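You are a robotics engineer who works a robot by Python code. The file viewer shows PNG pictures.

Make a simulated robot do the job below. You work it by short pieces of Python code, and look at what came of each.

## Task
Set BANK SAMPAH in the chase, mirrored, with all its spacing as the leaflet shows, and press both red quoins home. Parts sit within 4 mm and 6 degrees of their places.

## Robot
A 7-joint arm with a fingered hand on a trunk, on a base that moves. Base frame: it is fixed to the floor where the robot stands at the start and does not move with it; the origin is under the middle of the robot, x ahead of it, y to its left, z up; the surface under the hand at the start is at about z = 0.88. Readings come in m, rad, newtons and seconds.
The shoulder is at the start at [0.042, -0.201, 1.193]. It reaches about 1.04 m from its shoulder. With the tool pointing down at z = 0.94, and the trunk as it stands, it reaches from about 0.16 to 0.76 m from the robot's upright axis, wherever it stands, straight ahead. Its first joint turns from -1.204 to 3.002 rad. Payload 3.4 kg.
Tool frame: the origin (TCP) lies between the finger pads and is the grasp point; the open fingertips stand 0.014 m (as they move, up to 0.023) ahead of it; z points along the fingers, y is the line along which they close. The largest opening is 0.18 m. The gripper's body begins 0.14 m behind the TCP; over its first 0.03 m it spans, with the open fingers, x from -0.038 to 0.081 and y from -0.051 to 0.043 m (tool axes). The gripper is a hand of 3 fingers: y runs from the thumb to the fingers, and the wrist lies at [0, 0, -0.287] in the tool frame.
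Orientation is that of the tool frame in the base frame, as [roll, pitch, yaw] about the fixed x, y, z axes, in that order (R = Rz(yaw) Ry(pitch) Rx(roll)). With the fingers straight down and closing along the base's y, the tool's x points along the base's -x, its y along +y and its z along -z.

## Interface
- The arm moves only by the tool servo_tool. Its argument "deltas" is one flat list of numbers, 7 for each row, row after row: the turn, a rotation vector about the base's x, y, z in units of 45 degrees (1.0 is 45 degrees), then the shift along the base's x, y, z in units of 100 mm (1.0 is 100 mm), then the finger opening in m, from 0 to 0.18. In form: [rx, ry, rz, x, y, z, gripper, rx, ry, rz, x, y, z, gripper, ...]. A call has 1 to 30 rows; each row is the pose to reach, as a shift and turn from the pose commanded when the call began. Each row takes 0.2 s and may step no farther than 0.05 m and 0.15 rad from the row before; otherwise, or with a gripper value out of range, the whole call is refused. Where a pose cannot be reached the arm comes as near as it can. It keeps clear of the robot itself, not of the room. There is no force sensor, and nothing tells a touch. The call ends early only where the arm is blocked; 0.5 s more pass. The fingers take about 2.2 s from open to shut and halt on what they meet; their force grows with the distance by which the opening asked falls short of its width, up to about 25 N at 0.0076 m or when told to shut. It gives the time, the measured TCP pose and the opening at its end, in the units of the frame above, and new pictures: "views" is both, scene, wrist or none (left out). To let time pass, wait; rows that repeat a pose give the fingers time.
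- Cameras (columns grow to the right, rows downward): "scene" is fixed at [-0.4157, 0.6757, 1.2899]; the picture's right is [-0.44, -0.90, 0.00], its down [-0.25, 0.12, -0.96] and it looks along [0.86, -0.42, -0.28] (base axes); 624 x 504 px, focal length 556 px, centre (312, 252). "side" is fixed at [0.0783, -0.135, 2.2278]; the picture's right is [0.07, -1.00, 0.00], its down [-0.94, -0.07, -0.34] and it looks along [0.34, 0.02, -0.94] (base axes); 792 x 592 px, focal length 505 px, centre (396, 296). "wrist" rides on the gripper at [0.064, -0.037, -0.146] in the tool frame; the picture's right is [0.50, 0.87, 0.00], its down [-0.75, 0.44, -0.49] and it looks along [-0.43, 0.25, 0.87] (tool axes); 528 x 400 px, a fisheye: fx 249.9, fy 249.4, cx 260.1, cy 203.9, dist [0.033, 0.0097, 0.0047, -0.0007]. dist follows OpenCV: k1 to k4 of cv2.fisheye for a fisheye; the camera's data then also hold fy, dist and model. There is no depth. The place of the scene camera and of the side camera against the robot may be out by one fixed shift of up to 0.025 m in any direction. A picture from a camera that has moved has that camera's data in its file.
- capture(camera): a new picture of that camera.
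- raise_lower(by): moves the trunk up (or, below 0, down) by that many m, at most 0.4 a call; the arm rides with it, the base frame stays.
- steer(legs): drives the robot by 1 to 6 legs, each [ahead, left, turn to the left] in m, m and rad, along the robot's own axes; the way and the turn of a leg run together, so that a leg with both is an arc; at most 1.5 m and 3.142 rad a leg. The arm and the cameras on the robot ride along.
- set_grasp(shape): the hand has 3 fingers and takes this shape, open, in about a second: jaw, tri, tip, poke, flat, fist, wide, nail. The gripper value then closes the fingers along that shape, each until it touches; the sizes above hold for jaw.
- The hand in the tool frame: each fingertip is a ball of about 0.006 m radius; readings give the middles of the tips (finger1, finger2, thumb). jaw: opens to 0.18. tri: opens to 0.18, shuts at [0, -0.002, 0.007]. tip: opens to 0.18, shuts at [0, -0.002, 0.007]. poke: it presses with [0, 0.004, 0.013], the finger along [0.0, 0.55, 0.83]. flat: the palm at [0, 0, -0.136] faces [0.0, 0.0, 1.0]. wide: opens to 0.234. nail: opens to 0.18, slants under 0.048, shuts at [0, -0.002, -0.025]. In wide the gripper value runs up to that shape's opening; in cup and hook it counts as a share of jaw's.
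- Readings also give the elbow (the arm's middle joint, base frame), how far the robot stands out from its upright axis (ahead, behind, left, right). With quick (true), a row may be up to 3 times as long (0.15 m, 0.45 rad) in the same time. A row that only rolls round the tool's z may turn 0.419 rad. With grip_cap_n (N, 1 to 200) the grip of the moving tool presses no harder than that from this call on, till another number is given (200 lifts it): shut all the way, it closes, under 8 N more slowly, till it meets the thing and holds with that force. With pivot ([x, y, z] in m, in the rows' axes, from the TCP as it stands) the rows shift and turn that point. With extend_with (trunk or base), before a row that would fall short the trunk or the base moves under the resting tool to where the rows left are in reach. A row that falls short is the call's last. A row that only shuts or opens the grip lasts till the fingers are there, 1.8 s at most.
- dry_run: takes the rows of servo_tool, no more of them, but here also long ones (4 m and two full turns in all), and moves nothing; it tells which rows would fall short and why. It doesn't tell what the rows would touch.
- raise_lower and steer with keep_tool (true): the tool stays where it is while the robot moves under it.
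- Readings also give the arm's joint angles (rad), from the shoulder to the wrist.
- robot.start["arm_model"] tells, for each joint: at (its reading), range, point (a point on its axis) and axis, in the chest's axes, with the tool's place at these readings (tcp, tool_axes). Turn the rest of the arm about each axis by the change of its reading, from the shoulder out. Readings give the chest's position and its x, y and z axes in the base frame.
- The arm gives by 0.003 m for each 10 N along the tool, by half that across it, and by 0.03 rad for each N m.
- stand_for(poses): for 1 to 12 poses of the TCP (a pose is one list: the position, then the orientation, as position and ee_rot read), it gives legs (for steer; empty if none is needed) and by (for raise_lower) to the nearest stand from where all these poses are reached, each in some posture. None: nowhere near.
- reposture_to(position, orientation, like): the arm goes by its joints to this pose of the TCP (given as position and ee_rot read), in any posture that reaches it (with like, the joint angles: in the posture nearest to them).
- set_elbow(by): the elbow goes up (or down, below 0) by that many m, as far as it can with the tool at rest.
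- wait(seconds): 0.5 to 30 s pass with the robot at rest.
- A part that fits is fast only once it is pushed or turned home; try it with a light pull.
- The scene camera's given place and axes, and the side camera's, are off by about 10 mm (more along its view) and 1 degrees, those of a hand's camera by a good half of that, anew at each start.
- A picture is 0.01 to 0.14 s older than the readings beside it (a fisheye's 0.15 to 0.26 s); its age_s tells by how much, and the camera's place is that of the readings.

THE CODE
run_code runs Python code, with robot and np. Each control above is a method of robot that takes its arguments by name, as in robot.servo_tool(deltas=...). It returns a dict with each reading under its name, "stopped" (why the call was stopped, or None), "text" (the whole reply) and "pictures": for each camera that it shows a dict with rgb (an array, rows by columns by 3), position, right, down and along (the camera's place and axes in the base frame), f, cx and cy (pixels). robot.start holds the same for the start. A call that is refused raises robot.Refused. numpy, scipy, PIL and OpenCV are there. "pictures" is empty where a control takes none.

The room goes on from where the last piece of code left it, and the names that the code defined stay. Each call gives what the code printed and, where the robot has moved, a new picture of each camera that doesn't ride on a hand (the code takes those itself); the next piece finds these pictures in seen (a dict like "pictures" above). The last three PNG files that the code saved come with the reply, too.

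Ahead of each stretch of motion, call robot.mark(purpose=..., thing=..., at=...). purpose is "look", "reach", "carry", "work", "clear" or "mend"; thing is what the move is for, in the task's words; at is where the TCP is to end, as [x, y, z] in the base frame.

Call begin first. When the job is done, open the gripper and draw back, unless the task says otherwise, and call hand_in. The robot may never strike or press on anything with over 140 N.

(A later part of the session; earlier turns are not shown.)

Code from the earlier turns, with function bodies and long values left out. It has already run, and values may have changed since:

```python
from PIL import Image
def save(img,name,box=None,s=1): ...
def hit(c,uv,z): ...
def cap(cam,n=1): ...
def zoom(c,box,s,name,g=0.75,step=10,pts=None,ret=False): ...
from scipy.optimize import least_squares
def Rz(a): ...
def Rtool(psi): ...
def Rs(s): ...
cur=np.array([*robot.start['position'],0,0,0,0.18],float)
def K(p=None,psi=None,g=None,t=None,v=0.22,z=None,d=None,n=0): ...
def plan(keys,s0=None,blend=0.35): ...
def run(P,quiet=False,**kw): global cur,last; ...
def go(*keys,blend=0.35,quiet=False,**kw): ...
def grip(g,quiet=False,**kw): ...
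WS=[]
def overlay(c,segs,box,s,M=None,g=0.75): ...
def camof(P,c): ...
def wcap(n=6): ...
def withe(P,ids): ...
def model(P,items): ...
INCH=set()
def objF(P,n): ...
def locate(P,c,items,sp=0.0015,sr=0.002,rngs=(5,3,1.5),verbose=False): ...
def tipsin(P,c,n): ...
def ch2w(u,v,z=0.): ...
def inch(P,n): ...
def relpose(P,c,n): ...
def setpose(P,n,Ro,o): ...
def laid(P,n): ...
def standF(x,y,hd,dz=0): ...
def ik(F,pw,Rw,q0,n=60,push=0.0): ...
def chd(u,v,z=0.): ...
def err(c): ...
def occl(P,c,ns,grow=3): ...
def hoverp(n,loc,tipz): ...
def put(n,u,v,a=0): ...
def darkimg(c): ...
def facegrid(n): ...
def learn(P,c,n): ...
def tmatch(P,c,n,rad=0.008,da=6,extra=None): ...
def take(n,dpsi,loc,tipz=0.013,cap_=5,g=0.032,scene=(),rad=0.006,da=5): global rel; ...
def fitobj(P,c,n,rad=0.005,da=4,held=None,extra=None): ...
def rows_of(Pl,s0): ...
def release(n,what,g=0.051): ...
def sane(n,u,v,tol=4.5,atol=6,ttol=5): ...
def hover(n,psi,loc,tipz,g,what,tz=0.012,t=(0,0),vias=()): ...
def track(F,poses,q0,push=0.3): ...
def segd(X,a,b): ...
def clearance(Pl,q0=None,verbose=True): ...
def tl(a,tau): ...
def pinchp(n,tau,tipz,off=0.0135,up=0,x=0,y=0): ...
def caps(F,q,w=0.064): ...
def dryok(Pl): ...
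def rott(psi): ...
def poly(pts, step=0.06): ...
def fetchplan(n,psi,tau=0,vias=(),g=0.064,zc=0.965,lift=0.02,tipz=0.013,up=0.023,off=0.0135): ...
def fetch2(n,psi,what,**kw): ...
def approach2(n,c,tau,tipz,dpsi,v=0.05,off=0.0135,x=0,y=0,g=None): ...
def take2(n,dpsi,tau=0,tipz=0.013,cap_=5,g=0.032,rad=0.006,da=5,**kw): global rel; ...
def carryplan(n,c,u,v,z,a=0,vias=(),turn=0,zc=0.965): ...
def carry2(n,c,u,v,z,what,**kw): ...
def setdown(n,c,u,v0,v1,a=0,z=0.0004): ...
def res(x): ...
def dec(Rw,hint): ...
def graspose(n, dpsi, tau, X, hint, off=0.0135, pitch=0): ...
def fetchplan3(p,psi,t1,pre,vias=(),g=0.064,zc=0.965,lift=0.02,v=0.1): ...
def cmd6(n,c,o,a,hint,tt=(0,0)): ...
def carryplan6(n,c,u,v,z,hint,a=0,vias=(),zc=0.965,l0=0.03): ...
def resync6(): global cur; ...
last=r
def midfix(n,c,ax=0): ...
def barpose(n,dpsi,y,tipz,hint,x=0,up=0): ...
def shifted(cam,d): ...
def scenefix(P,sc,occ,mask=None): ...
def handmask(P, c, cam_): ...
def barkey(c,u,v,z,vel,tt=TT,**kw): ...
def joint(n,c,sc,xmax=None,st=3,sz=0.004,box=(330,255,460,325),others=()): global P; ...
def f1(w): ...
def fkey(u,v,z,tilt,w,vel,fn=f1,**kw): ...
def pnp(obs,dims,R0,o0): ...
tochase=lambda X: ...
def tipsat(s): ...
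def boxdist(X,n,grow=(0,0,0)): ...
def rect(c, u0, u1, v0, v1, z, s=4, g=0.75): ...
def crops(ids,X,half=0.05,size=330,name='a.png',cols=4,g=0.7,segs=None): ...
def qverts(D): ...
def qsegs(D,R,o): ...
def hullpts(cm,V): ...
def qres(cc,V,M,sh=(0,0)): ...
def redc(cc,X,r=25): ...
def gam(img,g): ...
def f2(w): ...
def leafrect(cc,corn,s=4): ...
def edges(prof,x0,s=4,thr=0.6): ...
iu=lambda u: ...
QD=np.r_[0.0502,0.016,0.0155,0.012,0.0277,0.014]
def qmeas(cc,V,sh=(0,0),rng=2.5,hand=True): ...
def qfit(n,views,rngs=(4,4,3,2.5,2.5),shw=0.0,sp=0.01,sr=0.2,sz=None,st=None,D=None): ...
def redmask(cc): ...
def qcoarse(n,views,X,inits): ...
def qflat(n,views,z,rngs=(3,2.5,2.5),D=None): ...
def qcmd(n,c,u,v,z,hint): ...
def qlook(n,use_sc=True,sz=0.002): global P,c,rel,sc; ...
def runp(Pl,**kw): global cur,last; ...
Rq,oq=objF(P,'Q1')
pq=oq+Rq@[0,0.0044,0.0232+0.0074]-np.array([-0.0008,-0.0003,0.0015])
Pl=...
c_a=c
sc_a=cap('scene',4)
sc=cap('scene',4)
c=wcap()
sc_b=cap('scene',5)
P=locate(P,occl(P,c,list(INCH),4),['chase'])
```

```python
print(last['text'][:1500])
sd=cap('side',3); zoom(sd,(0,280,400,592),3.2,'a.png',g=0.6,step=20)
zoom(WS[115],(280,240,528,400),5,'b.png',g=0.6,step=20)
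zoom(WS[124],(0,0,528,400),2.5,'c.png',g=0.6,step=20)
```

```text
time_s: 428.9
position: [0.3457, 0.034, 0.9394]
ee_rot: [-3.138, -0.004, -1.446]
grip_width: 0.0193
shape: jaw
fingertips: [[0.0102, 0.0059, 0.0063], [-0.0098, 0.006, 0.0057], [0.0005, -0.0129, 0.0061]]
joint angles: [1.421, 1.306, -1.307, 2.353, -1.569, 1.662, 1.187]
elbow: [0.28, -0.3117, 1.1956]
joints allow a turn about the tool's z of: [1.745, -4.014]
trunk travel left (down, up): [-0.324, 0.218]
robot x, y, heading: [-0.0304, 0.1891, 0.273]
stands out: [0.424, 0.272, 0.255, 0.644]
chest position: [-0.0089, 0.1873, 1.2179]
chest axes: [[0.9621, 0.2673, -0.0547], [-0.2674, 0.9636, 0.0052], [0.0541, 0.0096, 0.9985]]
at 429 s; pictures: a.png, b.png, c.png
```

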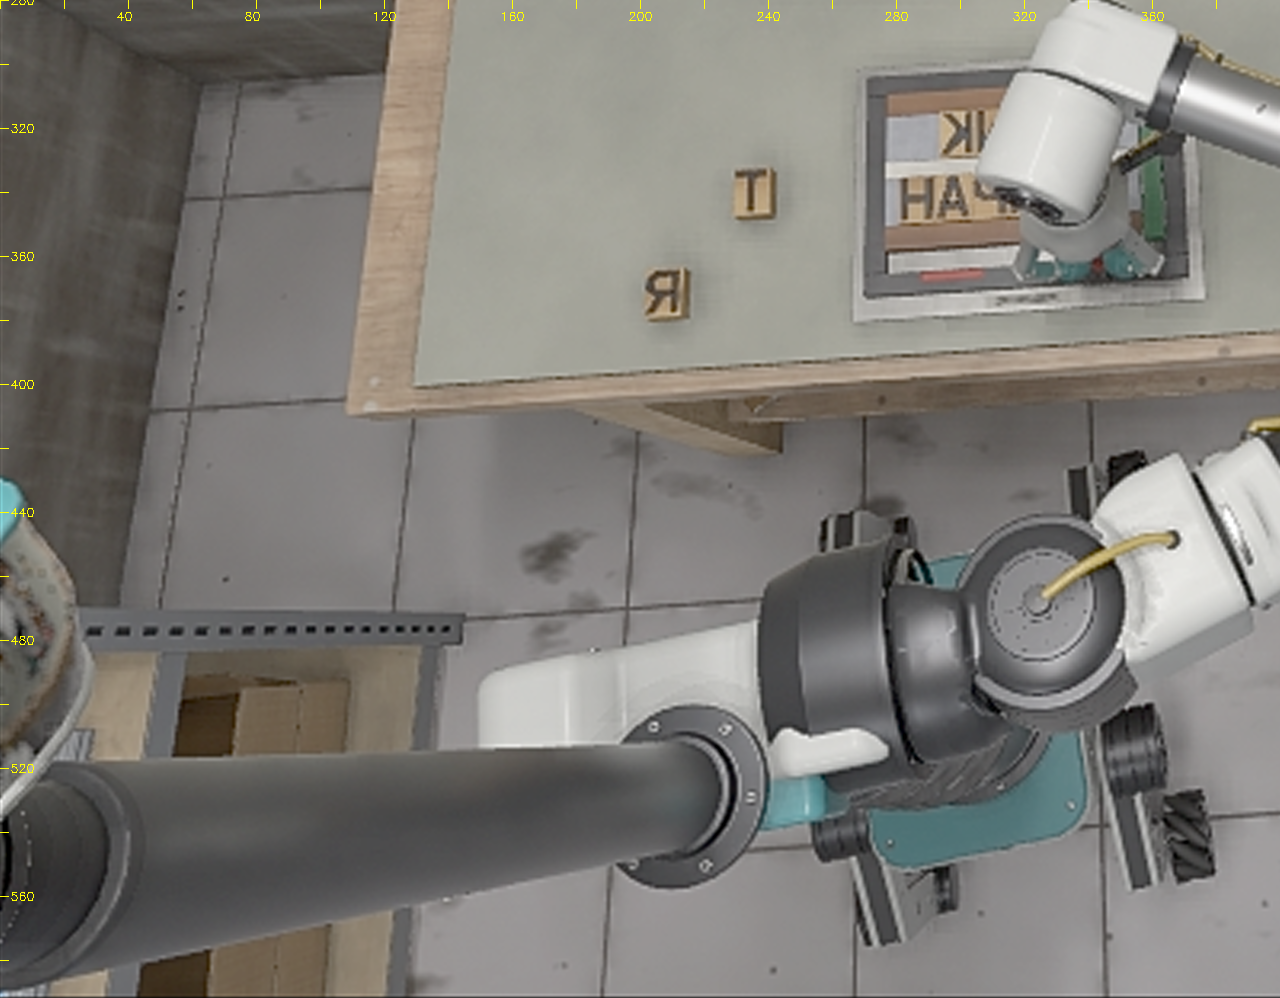

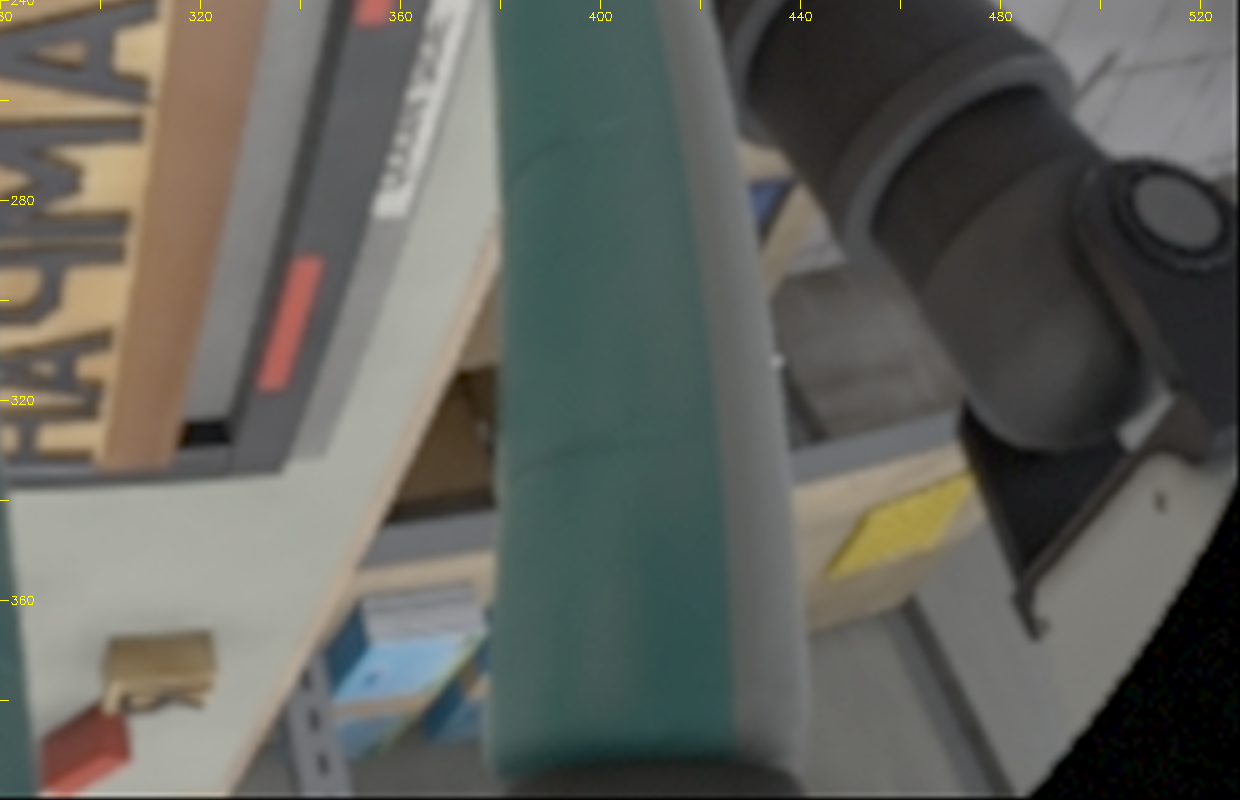

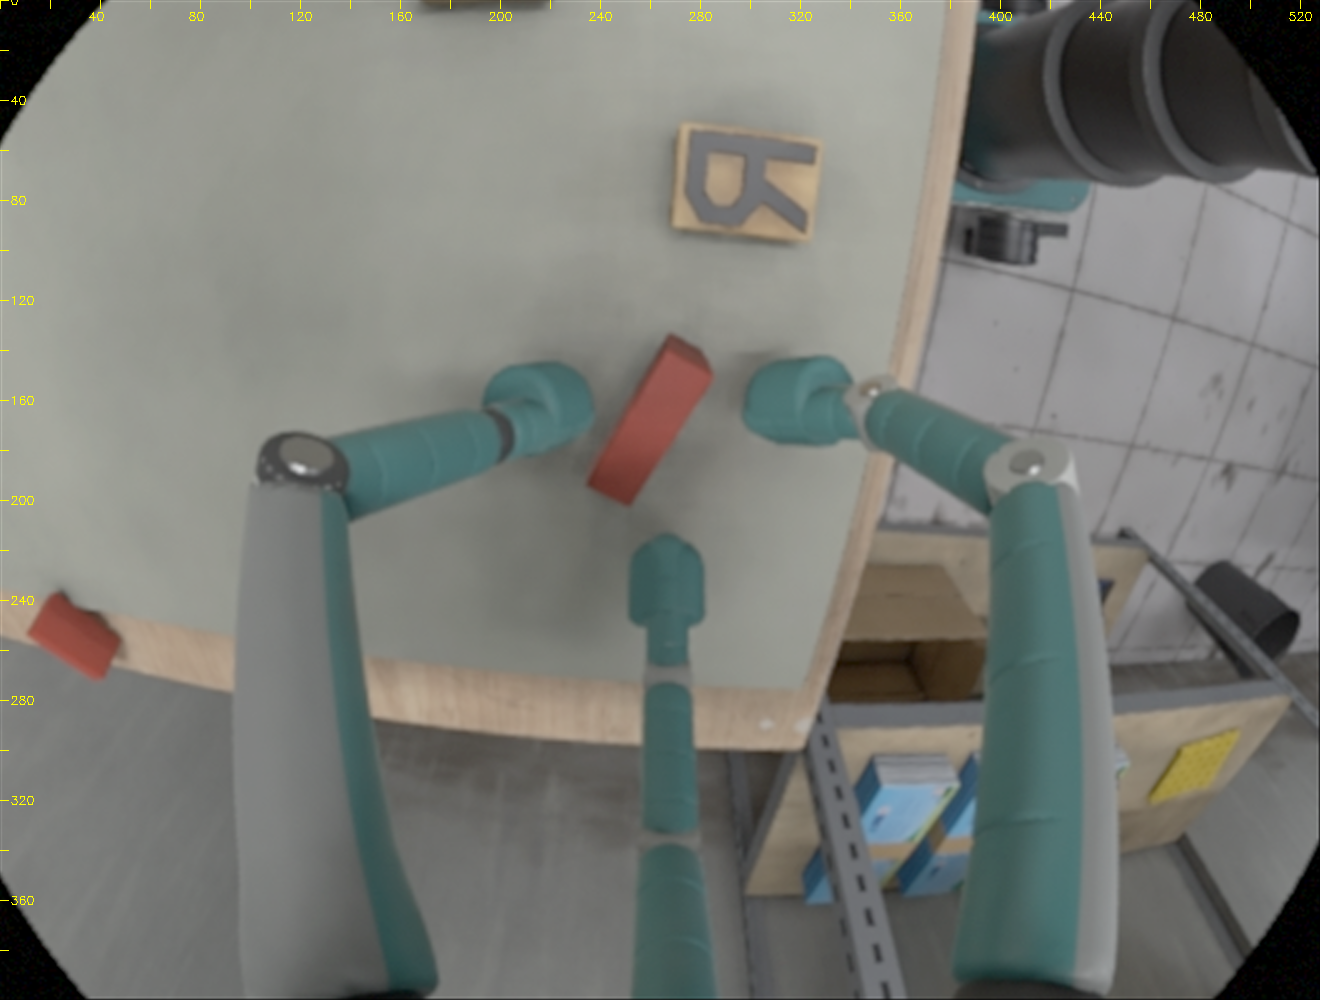

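```python
cs=camof(P,sd)
for nm,uv,z in[('rack post',(145,473),0),('rack post2',(145,481),0),('rack front',(129,590),0.08),('leg',(244,421),0),('leg2',(244,412),0),('FL wheel',(257,441),0.1),('FL w2',(285,441),0.1),('FR',(358,421),0.1),('FR2',(334,425),0.1),('RL',(270,575),0.1),('RR',(379,555),0.1),('bench corner',(109,409),0.882)]:
    print(nm,np.round(hit(cs,np.array([uv],float),z)[0],3))
Rq2,oq2=objF(P,'Q2')
def qgrasp(n,dpsi,hint,tipz=0.0215,up=0,x=0):
    Ro,o=objF(P,n); y=0.0046*(1 if (dpsi//60)%2==0 else -1)
    psi_,t_=dec(Ro@Rtool(dpsi),hint); return o+Ro@[x,y,tipz+0.0074+up],psi_,t_
q0=np.array(last['joint angles'])
for dl in (0.28,0.31,0.34):
    b=np.array([-0.0304,0.1891])+dl*np.array([-0.135,0.991]); Fq=standF(b[0],b[1],np.degrees(0.273))
    for dps,hint in((120,64),(180,124),(60,4)):
        p_,ps_,t_=qgrasp('Q2',dps,hint); q,er,el=ik(Fq,p_,Rs([0,0,0,ps_,*t_]),[1.5,1.0,-1.5,0.8,-1.6,1.5,0.5],n=100)
        out=[]
        for pc2 in (97.76+dps-120+0,97.76+dps-120+180,97.76+dps-120-180):
            q2,er2,el2=ik(Fq,ch2w(-0.145,-0.054,0.03),Rs([0,0,0,pc2,0,0]),[1.45,1.3,-1.35,2.2,-1.6,1.6,1.0],n=100); out.append((round(pc2),round(er2,3),np.round(q2,2).tolist()))
        print(dl,np.round(b,3),dps,round(ps_),np.round(t_),round(er,4),np.round(q,2),out[0])
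```

```text
rack post [-0.008  0.925  0.   ]
rack post2 [-0.039  0.918  0.   ]
rack front [-0.417  0.849  0.08 ]
leg [0.232 0.55  0.   ]
leg2 [0.269 0.556 0.   ]
FL wheel [0.15  0.453 0.1  ]
FL w2 [0.159 0.339 0.1  ]
FR [0.259 0.052 0.1  ]
FR2 [0.236 0.149 0.1  ]
RL [-0.324  0.325  0.1  ]
RR [-0.226 -0.076  0.1  ]
bench corner [0.176 0.638 0.882]
0.28 [-0.068  0.467] 120 63 [-19.  -2.] 0.0001 [ 1.67 -0.17 -1.6   0.36 -1.8   1.79  1.24] (98, np.float64(0.0), [1.45, 1.78, -1.33, 2.2, -1.51, 1.59, 0.56])
0.28 [-0.068  0.467] 180 123 [-19.  -2.] 0.0 [ 1.67 -0.11 -1.62  0.47 -1.77  1.8   0.26] (158, np.float64(0.0), [1.46, 1.78, -1.33, 2.2, -1.51, 1.59, -0.48])
0.28 [-0.068  0.467] 60 3 [-19.  -2.] 0.0 [ 1.66 -0.11 -1.56  0.48 -1.83  1.82  2.35] (38, np.float64(0.0), [1.45, 1.78, -1.33, 2.2, -1.51, 1.59, 1.61])
0.31 [-0.072  0.496] 120 63 [-19.  -2.] 0.0 [ 1.67 -0.04 -1.59  0.54 -1.79  1.8   1.3 ] (98, np.float64(0.0), [1.44, 1.84, -1.33, 2.16, -1.5, 1.58, 0.46])
0.31 [-0.072  0.496] 180 123 [-19.  -2.] 0.0 [ 1.67 -0.   -1.61  0.62 -1.76  1.81  0.3 ] (158, np.float64(0.0), [1.45, 1.84, -1.34, 2.16, -1.5, 1.58, -0.59])
0.31 [-0.072  0.496] 60 3 [-19.  -2.] 0.0 [ 1.66 -0.   -1.55  0.63 -1.82  1.83  2.39] (38, np.float64(0.0), [1.44, 1.84, -1.33, 2.16, -1.5, 1.58, 1.51])
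0.34 [-0.076  0.526] 120 63 [-19.  -2.] 0.0 [ 1.67  0.06 -1.59  0.67 -1.79  1.81  1.33] (98, np.float64(0.0), [1.44, 1.89, -1.34, 2.1, -1.5, 1.57, 0.36])
0.34 [-0.076  0.526] 180 123 [-19.  -2.] 0.0 [ 1.68  0.09 -1.61  0.74 -1.76  1.81  0.32] (158, np.float64(0.0), [1.45, 1.88, -1.35, 2.1, -1.5, 1.57, -0.69])
0.34 [-0.076  0.526] 60 3 [-19.  -2.] 0.0 [ 1.65  0.09 -1.55  0.74 -1.82  1.83  2.41] (38, np.float64(0.0), [1.43, 1.89, -1.34, 2.1, -1.5, 1.57, 1.41])
at 429 s; pictures: none, as the robot has not moved
```

```python
robot.mark(purpose='clear',thing='first red quoin',at=[cur[0],cur[1],0.978])
go(K(d=(0,0,0.006),g=0.026,v=0.04),K(z=0.978,g=0.04,v=0.12),blend=0.2,grip_cap_n=5)
c=wcap(); P=withe(P,[c['id']]); P=locate(P,occl(P,c,list(INCH),4),['chase'])
Image.fromarray(rect(c,25,-178,22,-252,15,5)).save('a.png')
h0=last['robot x, y, heading'][2]
robot.mark(purpose='reach',thing='second red quoin',at=qgrasp('Q2',120,64)[0].tolist())
r=robot.steer(legs=[[0.0446,0.322,0]]); last=r; print(r['stopped'],r['robot x, y, heading'])
dh=np.degrees(r['robot x, y, heading'][2]-h0); pc,p_,dd=resync6(); print(pc,p_,dd,dh)
cur[:3]=pc; cur[3]+=dh; print(cur)
```

```text
t 430.1 pos [0.3439 0.0362 0.9763] err mm [-1.6  0.6 -1.7] rot err deg [-0.22 -0.12  0.19] w 0.0408 stop None
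   tips [[0.0214, 0.0131, 0.0065], [-0.0231, 0.0133, 0.0067], [-0.0003, -0.0266, 0.0073]] q [1.562, 1.295, -1.325, 2.342, -1.463, 1.721, 1.199]
view 135 [[-1.6, 0.6, -1.7, -3.8, -2.1, 3.3], [-2.6, -0.7, 0.0, -0.9, -2.5, 2.7]]
n 141 tool err mm/mrad [-2.4  1.1 -3.2 -5.6 -3.6  1.1]
None [-0.0719, 0.5146, 0.268]
[0.3023 0.3627 0.9768] [0.3014 0.3637 0.9768] (np.float64(97.03589376999655), array([-0.2163, -0.1186])) -0.2864788975654119
[ 0.3023  0.3627  0.9768 96.6748  0.      0.      0.04  ]
at 433 s; pictures: scene, side, a.png
```

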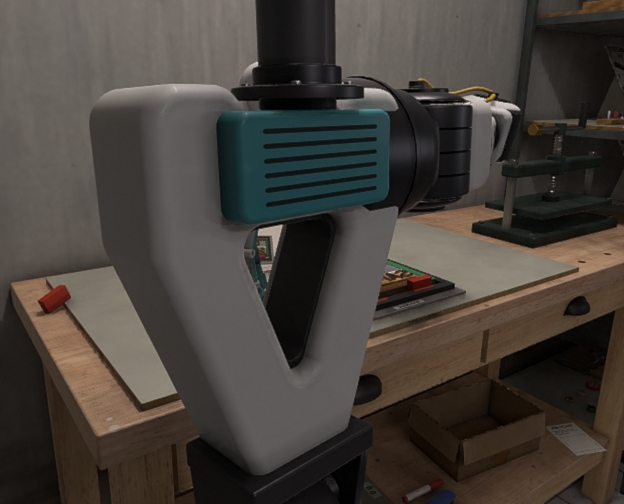

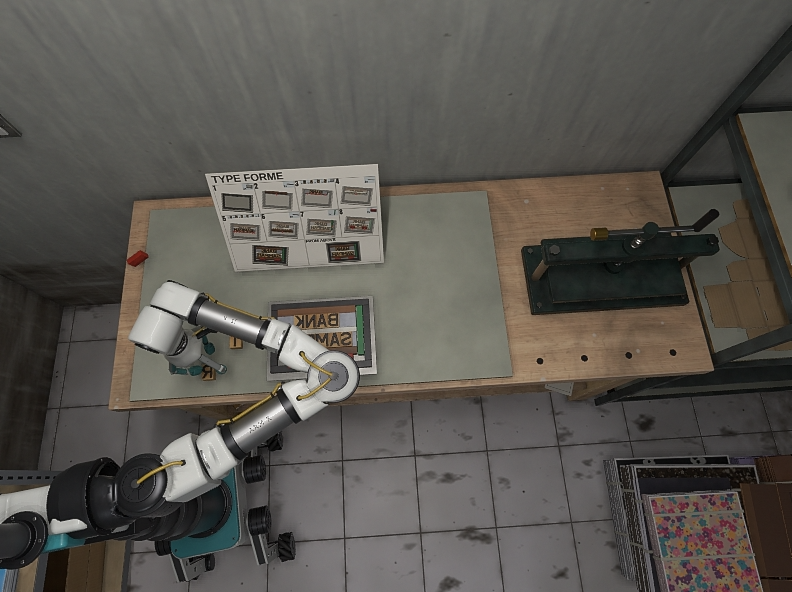

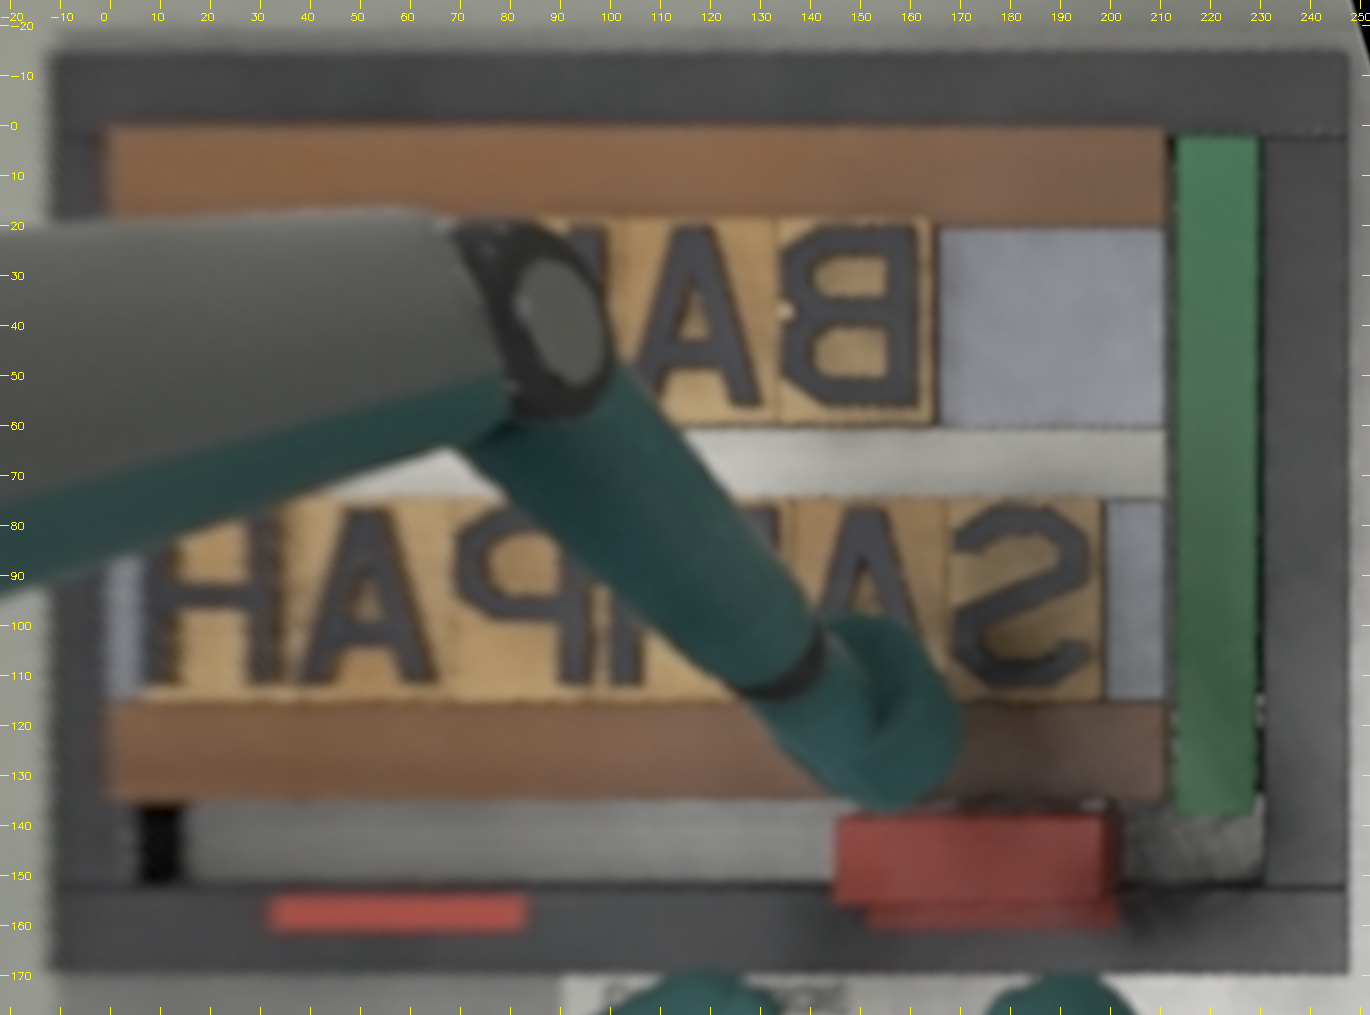

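```python
ph,psq,tq=qgrasp('Q2',180,124,up=0.022); pre=qgrasp('Q2',180,124,up=0.042)[0]; print(ph,psq,tq)
Pl=plan([K(pre+[-0.03,-0.035,0.012],psq,t=tq,g=0.048),K(pre,v=0.16),K(ph,v=0.08)])
dryok(Pl); clearance(Pl)
run(Pl)
c=wcap(); P=withe(P,[c['id']]); sc=cap('scene',3)
o_old=objF(P,'Q2')
Rq,oq=qfit('Q2',[c],rngs=(5,4,3,2.5,2.5),sp=0.003,sz=0.001,sr=0.03); print(tipsin(P,c,'Q2').tolist())
crops([c,sc],oq+[0,0,0.014],half=0.06,size=650,cols=2,segs=qsegs(QD,Rq,oq))
```

```text
[0.5892 0.6598 0.9392] 122.80589829394822 [-19.24    -2.3015]
leaflet clearance 0.175 fing row 5 of 13; joint margin 0.11; end q [ 1.64  0.03 -1.57  0.67 -1.81  1.82  0.3 ] elbow [0.38 0.45 1.22]
t 436.5 pos [0.59   0.6607 0.9412] err mm [0.8 0.9 2. ] rot err deg [-0.08 -0.21  0.43] w 0.0484 stop None
   tips [[0.0254, 0.0149, 0.0073], [-0.0262, 0.0154, 0.0068], [0.0005, -0.0303, 0.0067]] q [1.719, 0.03, -1.765, 0.695, -1.611, 1.756, 0.323]
view 136 [[0.8, 0.9, 2.0, -1.4, -3.6, 7.5], [-0.7, 0.8, 3.2, 0.1, -2.5, 9.1]]
Q2 [82] med 0.08 o [0.5914 0.6459 0.8891] ypr [-56.1 -18.5 -11.7] moved [-3.1  1.3 -1.6] [-2.5  1.7 -1.2] sd [0.4 0.1 0.9] [1.4 1.  0.6] []
[[29.2, -19.2, 45.1], [-22.4, -20.5, 46.4], [3.7, 25.6, 48.7], [3.7, -5.1, 53.7]]
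at 437 s; pictures: scene, side, a.png
```

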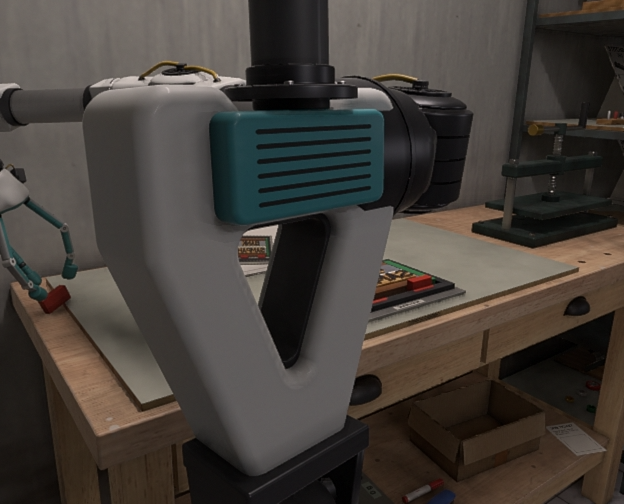

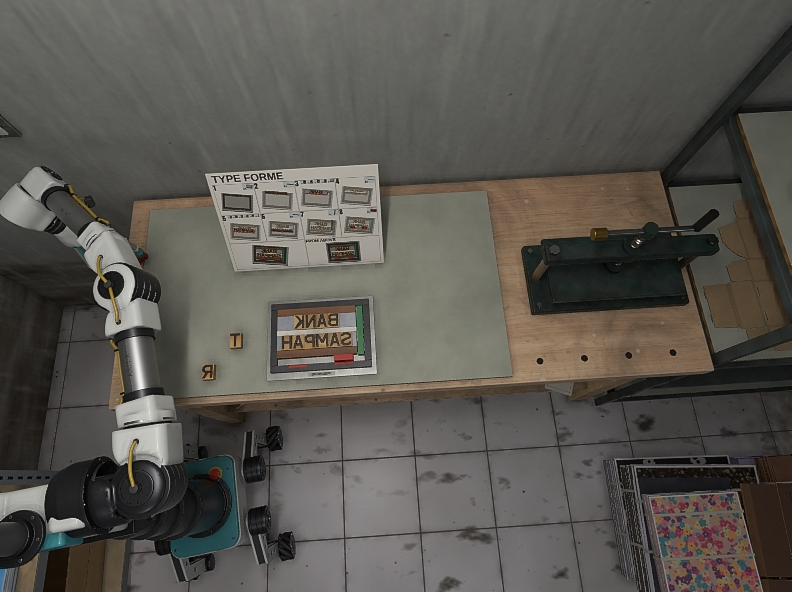

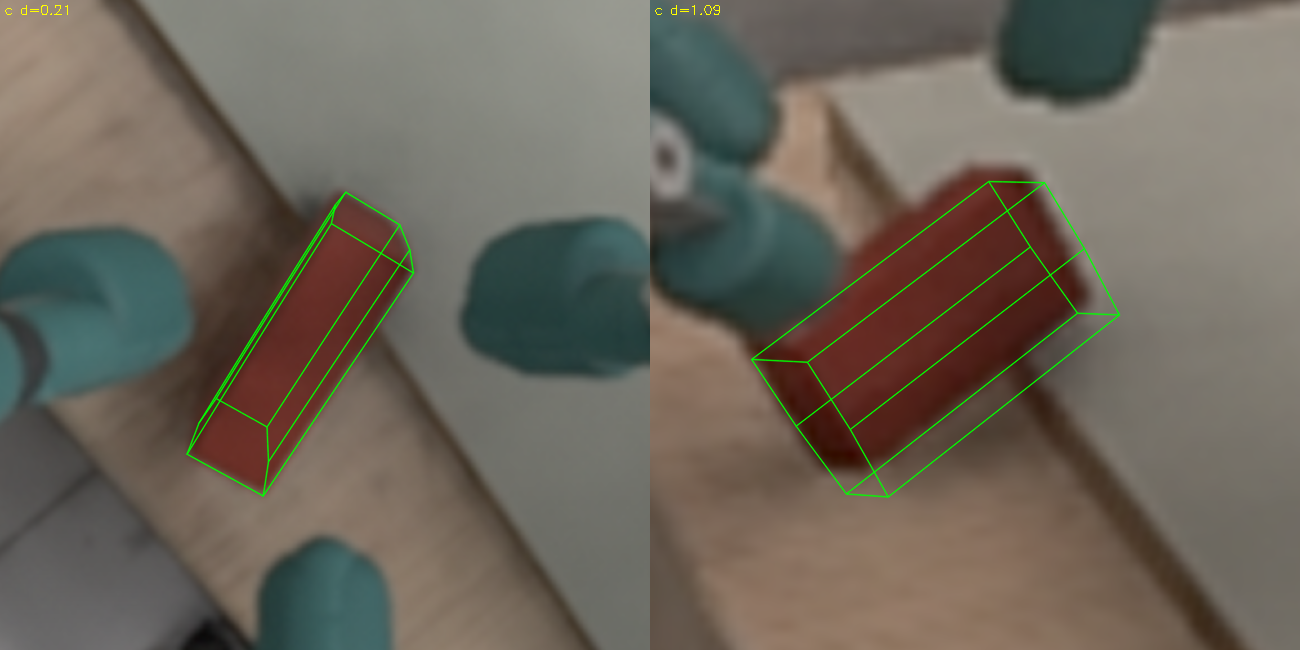

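```python
def qxy(n,views,R0,o0,rngs=(4,3,2.5,2.5),zw=1/0.001):
    x=np.zeros(3); Vf=lambda x:qverts(QD)@R0.T+o0+x
    for rg in rngs:
        Ms=[qmeas(v,Vf(x),(0,0),rg) for v in views]
        s=least_squares(lambda x:np.concatenate([qres(v,Vf(x),m) for v,m in zip(views,Ms)]+[np.full(8,x[2]*zw*0.25)]),x,x_scale=[.001]*3,loss='soft_l1',f_scale=0.4); x=s.x
    setpose(P,n,R0,o0+x); print(n,[len(m) for m in Ms],'med %.2f'%np.median(np.abs(s.fun[:-8])),np.round(x*1e3,1)); return objF(P,n)
R2=o_old[0]; Rq,oq=qxy('Q2',[c],R2,o_old[1]+[-0.002,0.002,0]); print(tipsin(P,c,'Q2').tolist())
pq,psq,tq=qgrasp('Q2',180,124,tipz=0.0205); upv=Rq[:,2]
go(K(pq-err(c)+upv*0.009,g=0.043,v=0.05),K(pq-err(c),v=0.04),blend=0.2)
c=wcap(); P=withe(P,[c['id']]); Rq,oq=qxy('Q2',[c],R2,oq); T_=tipsin(P,c,'Q2'); print(T_.tolist())
if 17.5<T_[:3,2].mean()<23 and abs(T_[3,1]+4.6)<2.2:
    grip(0.0165,grip_cap_n=5)
    c=wcap(); P=withe(P,[c['id']]); Rq,oq=qfit('Q2',[c],sz=0.0005,sp=0.003,sr=0.04); print(tipsin(P,c,'Q2').tolist()); rel=relpose(P,c,'Q2')
sc=cap('scene',2)
crops([c,sc],oq+[0,0,0.014],half=0.05,size=650,cols=2,segs=qsegs(QD,Rq,oq))
```

```text
Q2 [82] med 0.12 [-0.2 -0.5 -0.7]
[[28.0, -18.6, 45.7], [-23.6, -19.4, 46.1], [2.8, 26.4, 46.4], [2.5, -3.9, 53.0]]
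t 437.9 pos [0.5879 0.654  0.9167] err mm [-0.4  0.9  1.8] rot err deg [ 0.   -0.22  0.62] w 0.0418 stop None
   tips [[0.0243, 0.0137, 0.0082], [-0.0234, 0.0133, 0.0078], [-0.0005, -0.028, 0.0084]] q [1.689, 0.052, -1.775, 0.733, -1.621, 1.726, 0.347]
view 137 [[-0.4, 0.9, 1.8, 0.0, -3.8, 10.8], [-0.3, 0.3, 2.0, -0.6, -4.6, 11.8]]
Q2 [99] med 0.15 [ 1.5 -1.7  0.6]
[[22.0, -18.6, 19.3], [-25.7, -18.5, 19.5], [-3.1, 22.9, 19.2], [-2.4, -5.1, 27.5]]
t 439.1 pos [0.588  0.654  0.9169] err mm [-0.3  0.9  2. ] rot err deg [ 0.   -0.22  0.62] w 0.0203 stop None
   tips [[0.0104, 0.0078, 0.0064], [-0.0102, 0.0086, 0.0059], [-0.0004, -0.017, 0.0069]] q [1.689, 0.052, -1.773, 0.733, -1.621, 1.726, 0.347]
view 138 [[-0.3, 0.9, 2.0, 0.0, -3.8, 10.8], [-0.3, 0.3, 2.1, -0.3, -4.1, 11.8]]
Q2 [52] med 0.09 o [0.5935 0.6463 0.8906] ypr [-55.7 -16.9 -10.2] moved [-0.5  1.1  0.2] [-0.4  1.4 -0.3] sd [0.2 0.1 0.4] [0.7 1.  0.5] []
[[9.1, -13.1, 20.4], [-11.5, -14.0, 20.6], [-1.8, 11.7, 20.5], [-1.4, -5.5, 26.9]]
at 439 s; pictures: scene, side, a.png
```

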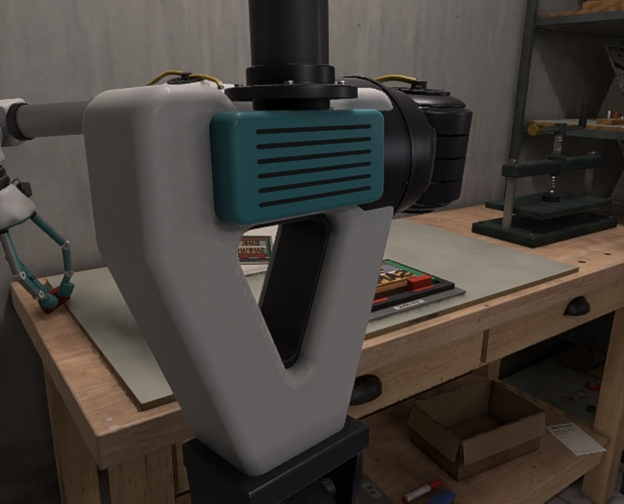

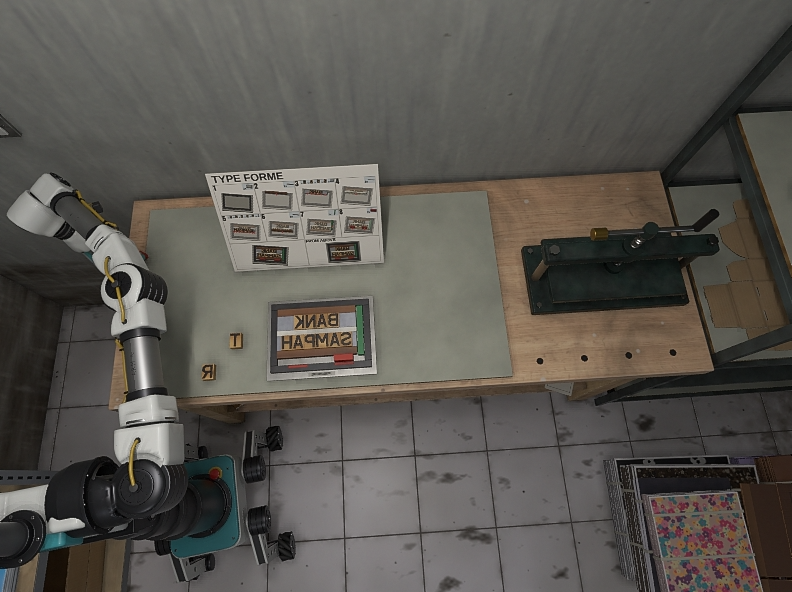

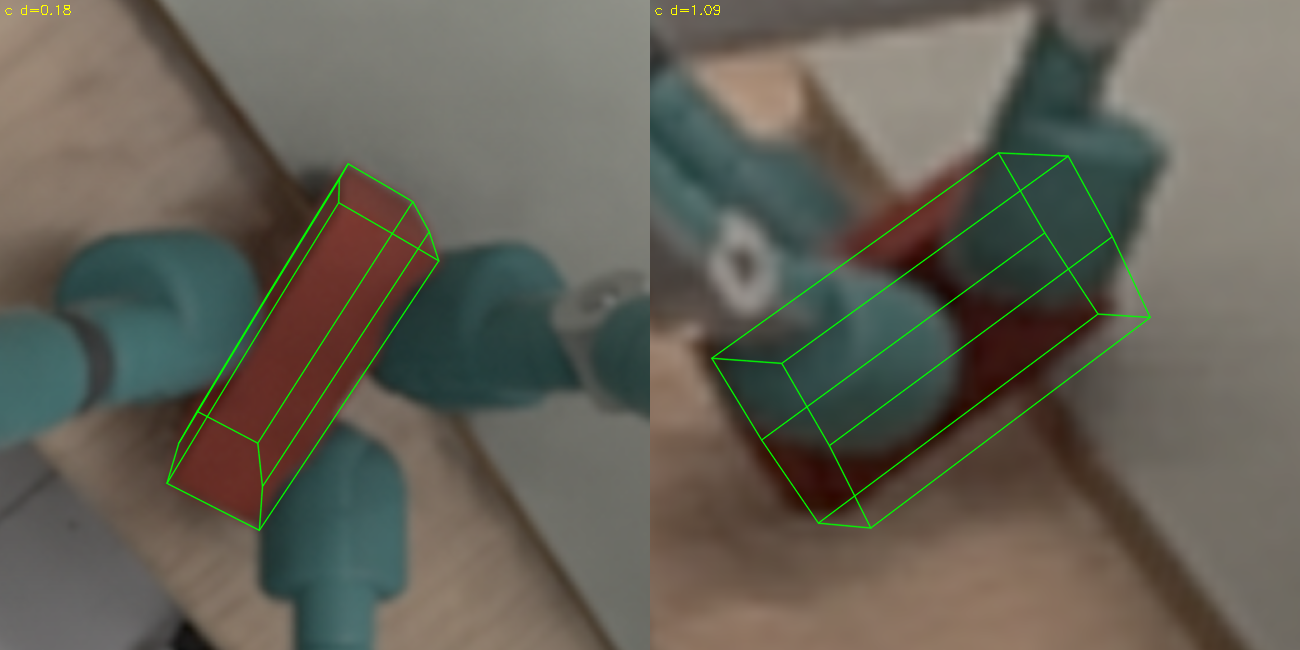

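```python
print(cmd6('Q2',c,ch2w(-0.1445,-0.0542,0.02),P['ca']-90,98))
Pl,p=carryplan6('Q2',c,-0.1445,-0.0542,0.020,98,a=-90,vias=[[0.50,0.56,0.968],[0.37,0.28,0.968]],zc=0.962)
dryok(Pl); clearance(Pl); print(np.round(Pl[[0,2,4,6,-1]],3))
robot.mark(purpose='carry',thing='second red quoin',at=p.tolist()); run(Pl)
Rq,oq=qlook('Q2',use_sc=False,sz=0.001)
save(overlay(camof(P,c),model(P,['chase','b2'])[0],(0,0,528,400),2.6),'b.png')
```

```text
(array([0.3283, 0.1567, 0.9482]), np.float64(97.53923995098523), array([-0.2138, -1.4048]))
leaflet clearance 0.125 fing row 9 of 18; joint margin 0.25; end q [ 1.81  1.89 -1.65  2.15 -1.58  1.67  0.4 ] elbow [ 0.03 -0.05  1.2 ]
[[  0.588   0.654   0.918 122.806 -19.24   -2.302   0.017]
 [  0.581   0.654   0.941 122.367 -18.745  -2.278   0.017]
 [  0.532   0.598   0.959 119.049 -14.996  -2.102   0.017]
 [  0.485   0.527   0.968 115.252 -10.707  -1.899   0.017]
 [  0.328   0.157   0.948  97.539  -0.214  -1.405   0.017]]
t 443.7 pos [0.3284 0.1561 0.9474] err mm [ 0.1 -0.6 -0.8] rot err deg [-0.28 -0.14  0.19] w 0.022 stop None
   tips [[0.0105, 0.0072, 0.0057], [-0.0112, 0.007, 0.006], [-0.0006, -0.0182, 0.007]] q [1.751, 1.876, -1.569, 2.175, -1.562, 1.669, 0.431]
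view 139 [[0.1, -0.6, -0.8, -4.8, -2.4, 3.3], [-1.7, 0.1, -1.2, -5.9, -3.1, 3.1]]
n 91 tool err mm/mrad [-2.2  0.2  0.9 -5.2 -0.2  2.5]
Q2 [66] med 0.09 o [0.3327 0.1561 0.9214] ypr [-82.   -2.    1.4] moved [ 0.5  0.5 -0.8] [-1.6 -2.   0.5] sd [0.2 0.3 0.5] [1.1 0.5 0.3] []
in chase [-145.1  -54.5   18.5    0.2] ypr [-89.8  -2.    1.4] tips [[9.6, -13.1, 22.0], [-12.1, -12.7, 22.1], [-1.3, 12.4, 20.9], [-0.7, -5.8, 27.9]]
at 444 s; pictures: scene, side, a.png, b.png
```

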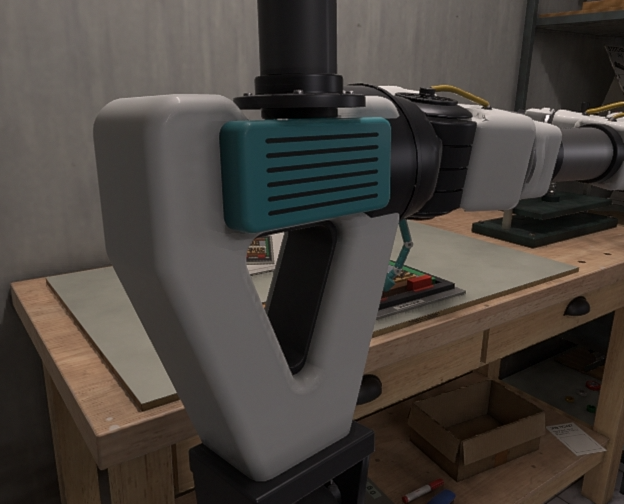

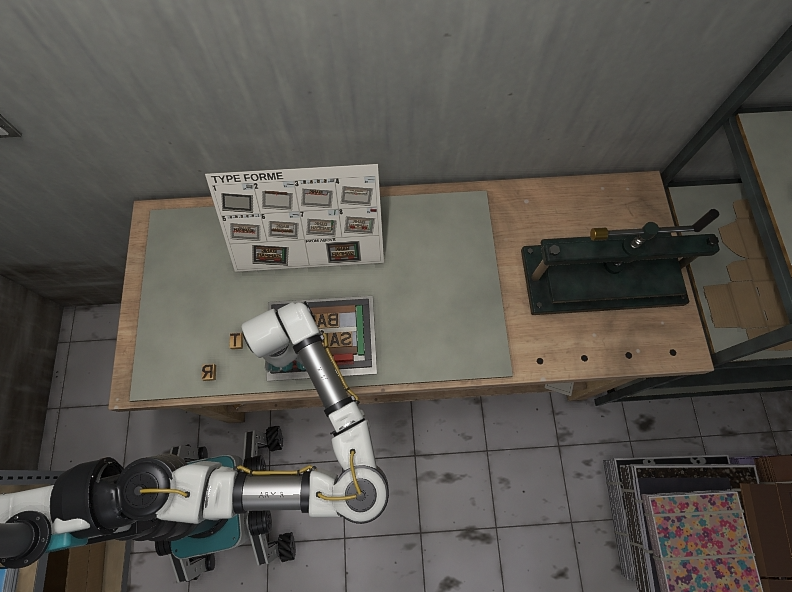

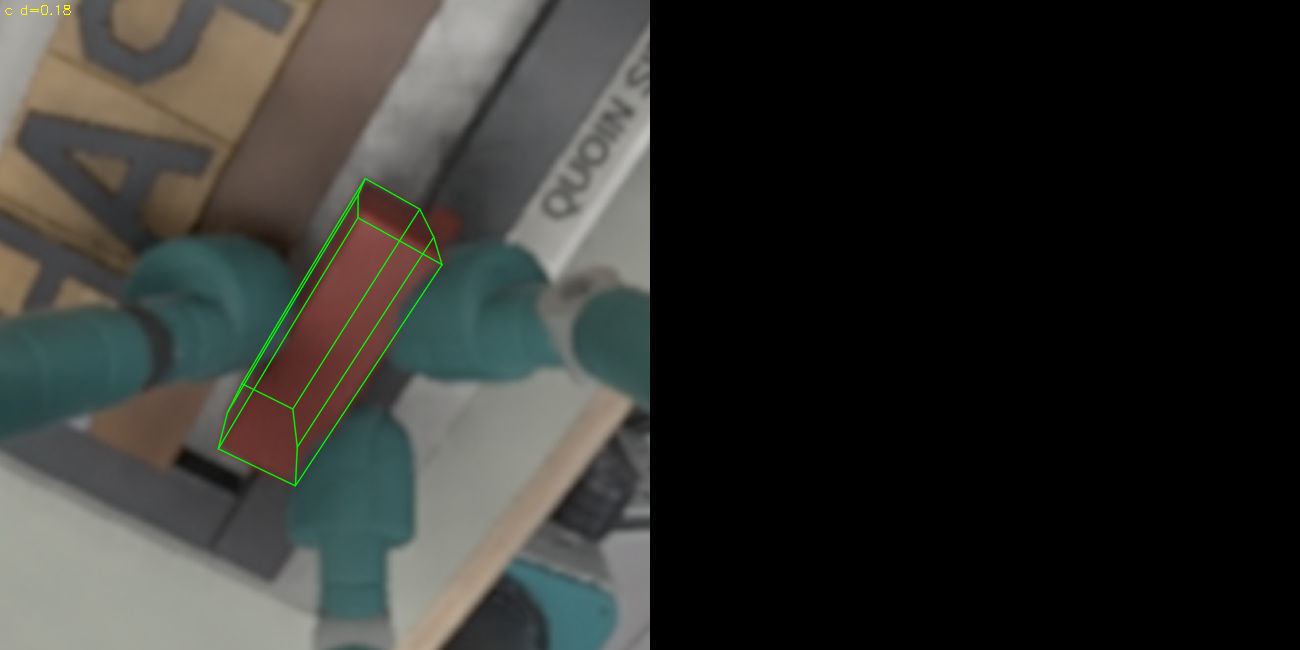

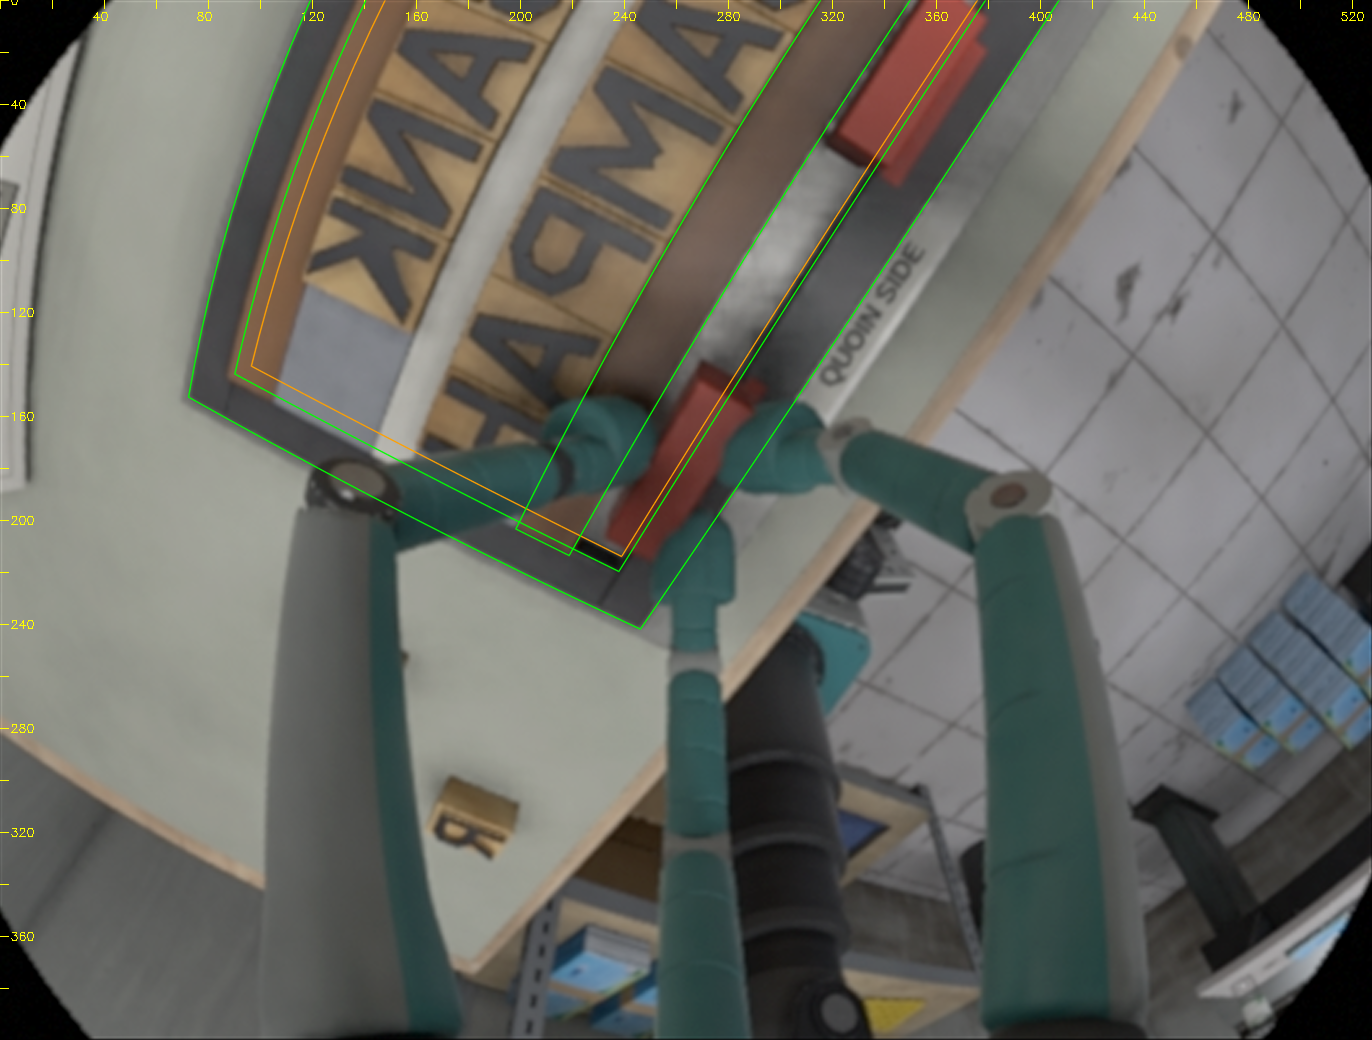

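```python
rel=relpose(P,c,'Q2')
d=chd(0.0007,0.0002,-0.0178)
go(K(d=[d[0],d[1],-0.007],v=0.045),K(d=(0,0,d[2]+0.007),v=0.022),blend=0.2)
Rq,oq=qlook('Q2',use_sc=False,sz=0.001); pos=inch(P,'Q2')
if abs(pos[0]+144.8)<2 and abs(pos[1]+54.3)<1.8 and pos[2]<3.5:
    robot.mark(purpose='clear',thing='second red quoin',at=(cur[:3]+[0,0,0.018]).tolist()); grip(0.032)
    go(K(d=(0,0,0.0185),v=0.06),blend=0.15)
    laid(P,'Q2'); put('Q2',pos[0]*1e-3,pos[1]*1e-3,-90)
    c=wcap(); P=withe(P,[c['id']]); P=locate(P,occl(P,c,list(INCH),4),['chase'])
    Rq,oq=qflat('Q2',[c],P['zf']); print(inch(P,'Q2'),tipsin(P,c,'Q2').tolist())
    crops([c],oq+[0,0,0.014],half=0.05,size=650,cols=1,segs=qsegs(QD,Rq,oq)); crops([c],oq+[0,0,0.014],half=0.05,size=650,cols=1,name='b.png',g=0.55)
```

```text
t 444.9 pos [0.3274 0.1574 0.9307] err mm [-1.6  0.5  0.3] rot err deg [-0.28 -0.14  0.19] w 0.022 stop None
   tips [[0.0105, 0.0072, 0.0057], [-0.0112, 0.007, 0.006], [-0.0006, -0.0182, 0.007]] q [1.728, 1.878, -1.599, 2.176, -1.585, 1.623, 0.433]
view 140 [[-1.6, 0.5, 0.3, -4.8, -2.4, 3.3], [-1.6, 0.8, 0.4, -4.3, -2.7, 2.7]]
n 82 tool err mm/mrad [-2.1  0.7  1.4 -3.9 -1.7  1.8]
Q2 [52] med 0.08 o [0.3332 0.1569 0.9034] ypr [-82.   -3.4   1. ] moved [-0.3  0.5 -0.7] [-1.5  0.2  0.1] sd [0.2 0.3 0.5] [1.2 0.8 0.4] []
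in chase [-144.5  -53.8    0.5    0.3] ypr [-89.7  -3.4   1. ] tips [[10.3, -12.9, 22.2], [-11.4, -12.5, 23.0], [-0.6, 12.6, 21.6], [0.1, -5.7, 28.5]]
t 446.2 pos [0.3274 0.1574 0.9308] err mm [-1.6  0.5  0.4] rot err deg [-0.28 -0.14  0.19] w 0.0314 stop None
   tips [[0.0183, 0.0116, 0.0071], [-0.0179, 0.011, 0.0068], [0.0002, -0.0224, 0.0071]] q [1.728, 1.878, -1.599, 2.176, -1.585, 1.621, 0.433]
t 447.3 pos [0.3294 0.1584 0.9491] err mm [0.4 1.5 0.2] rot err deg [-0.28 -0.14  0.19] w 0.0328 stop None
   tips [[0.0183, 0.0116, 0.0071], [-0.0186, 0.0108, 0.0069], [0.0002, -0.0224, 0.0071]] q [1.737, 1.873, -1.552, 2.173, -1.555, 1.669, 0.435]
view 141 [[0.4, 1.5, 0.2, -4.8, -2.4, 3.3], [-1.5, 0.3, 0.4, -4.0, -0.8, 3.1]]
n 94 tool err mm/mrad [-1.6  0.9  0.6 -4.4 -0.   2.9]
Q2 [49] med 0.16 [  0.3334   0.1579 -84.6286]
[-144.3  -52.9    0.    -2.4] [[18.3, -16.7, 39.4], [-18.6, -17.4, 39.3], [-1.1, 16.6, 40.0], [-0.5, -6.0, 46.6]]
at 447 s; pictures: scene, side, a.png, b.png
```

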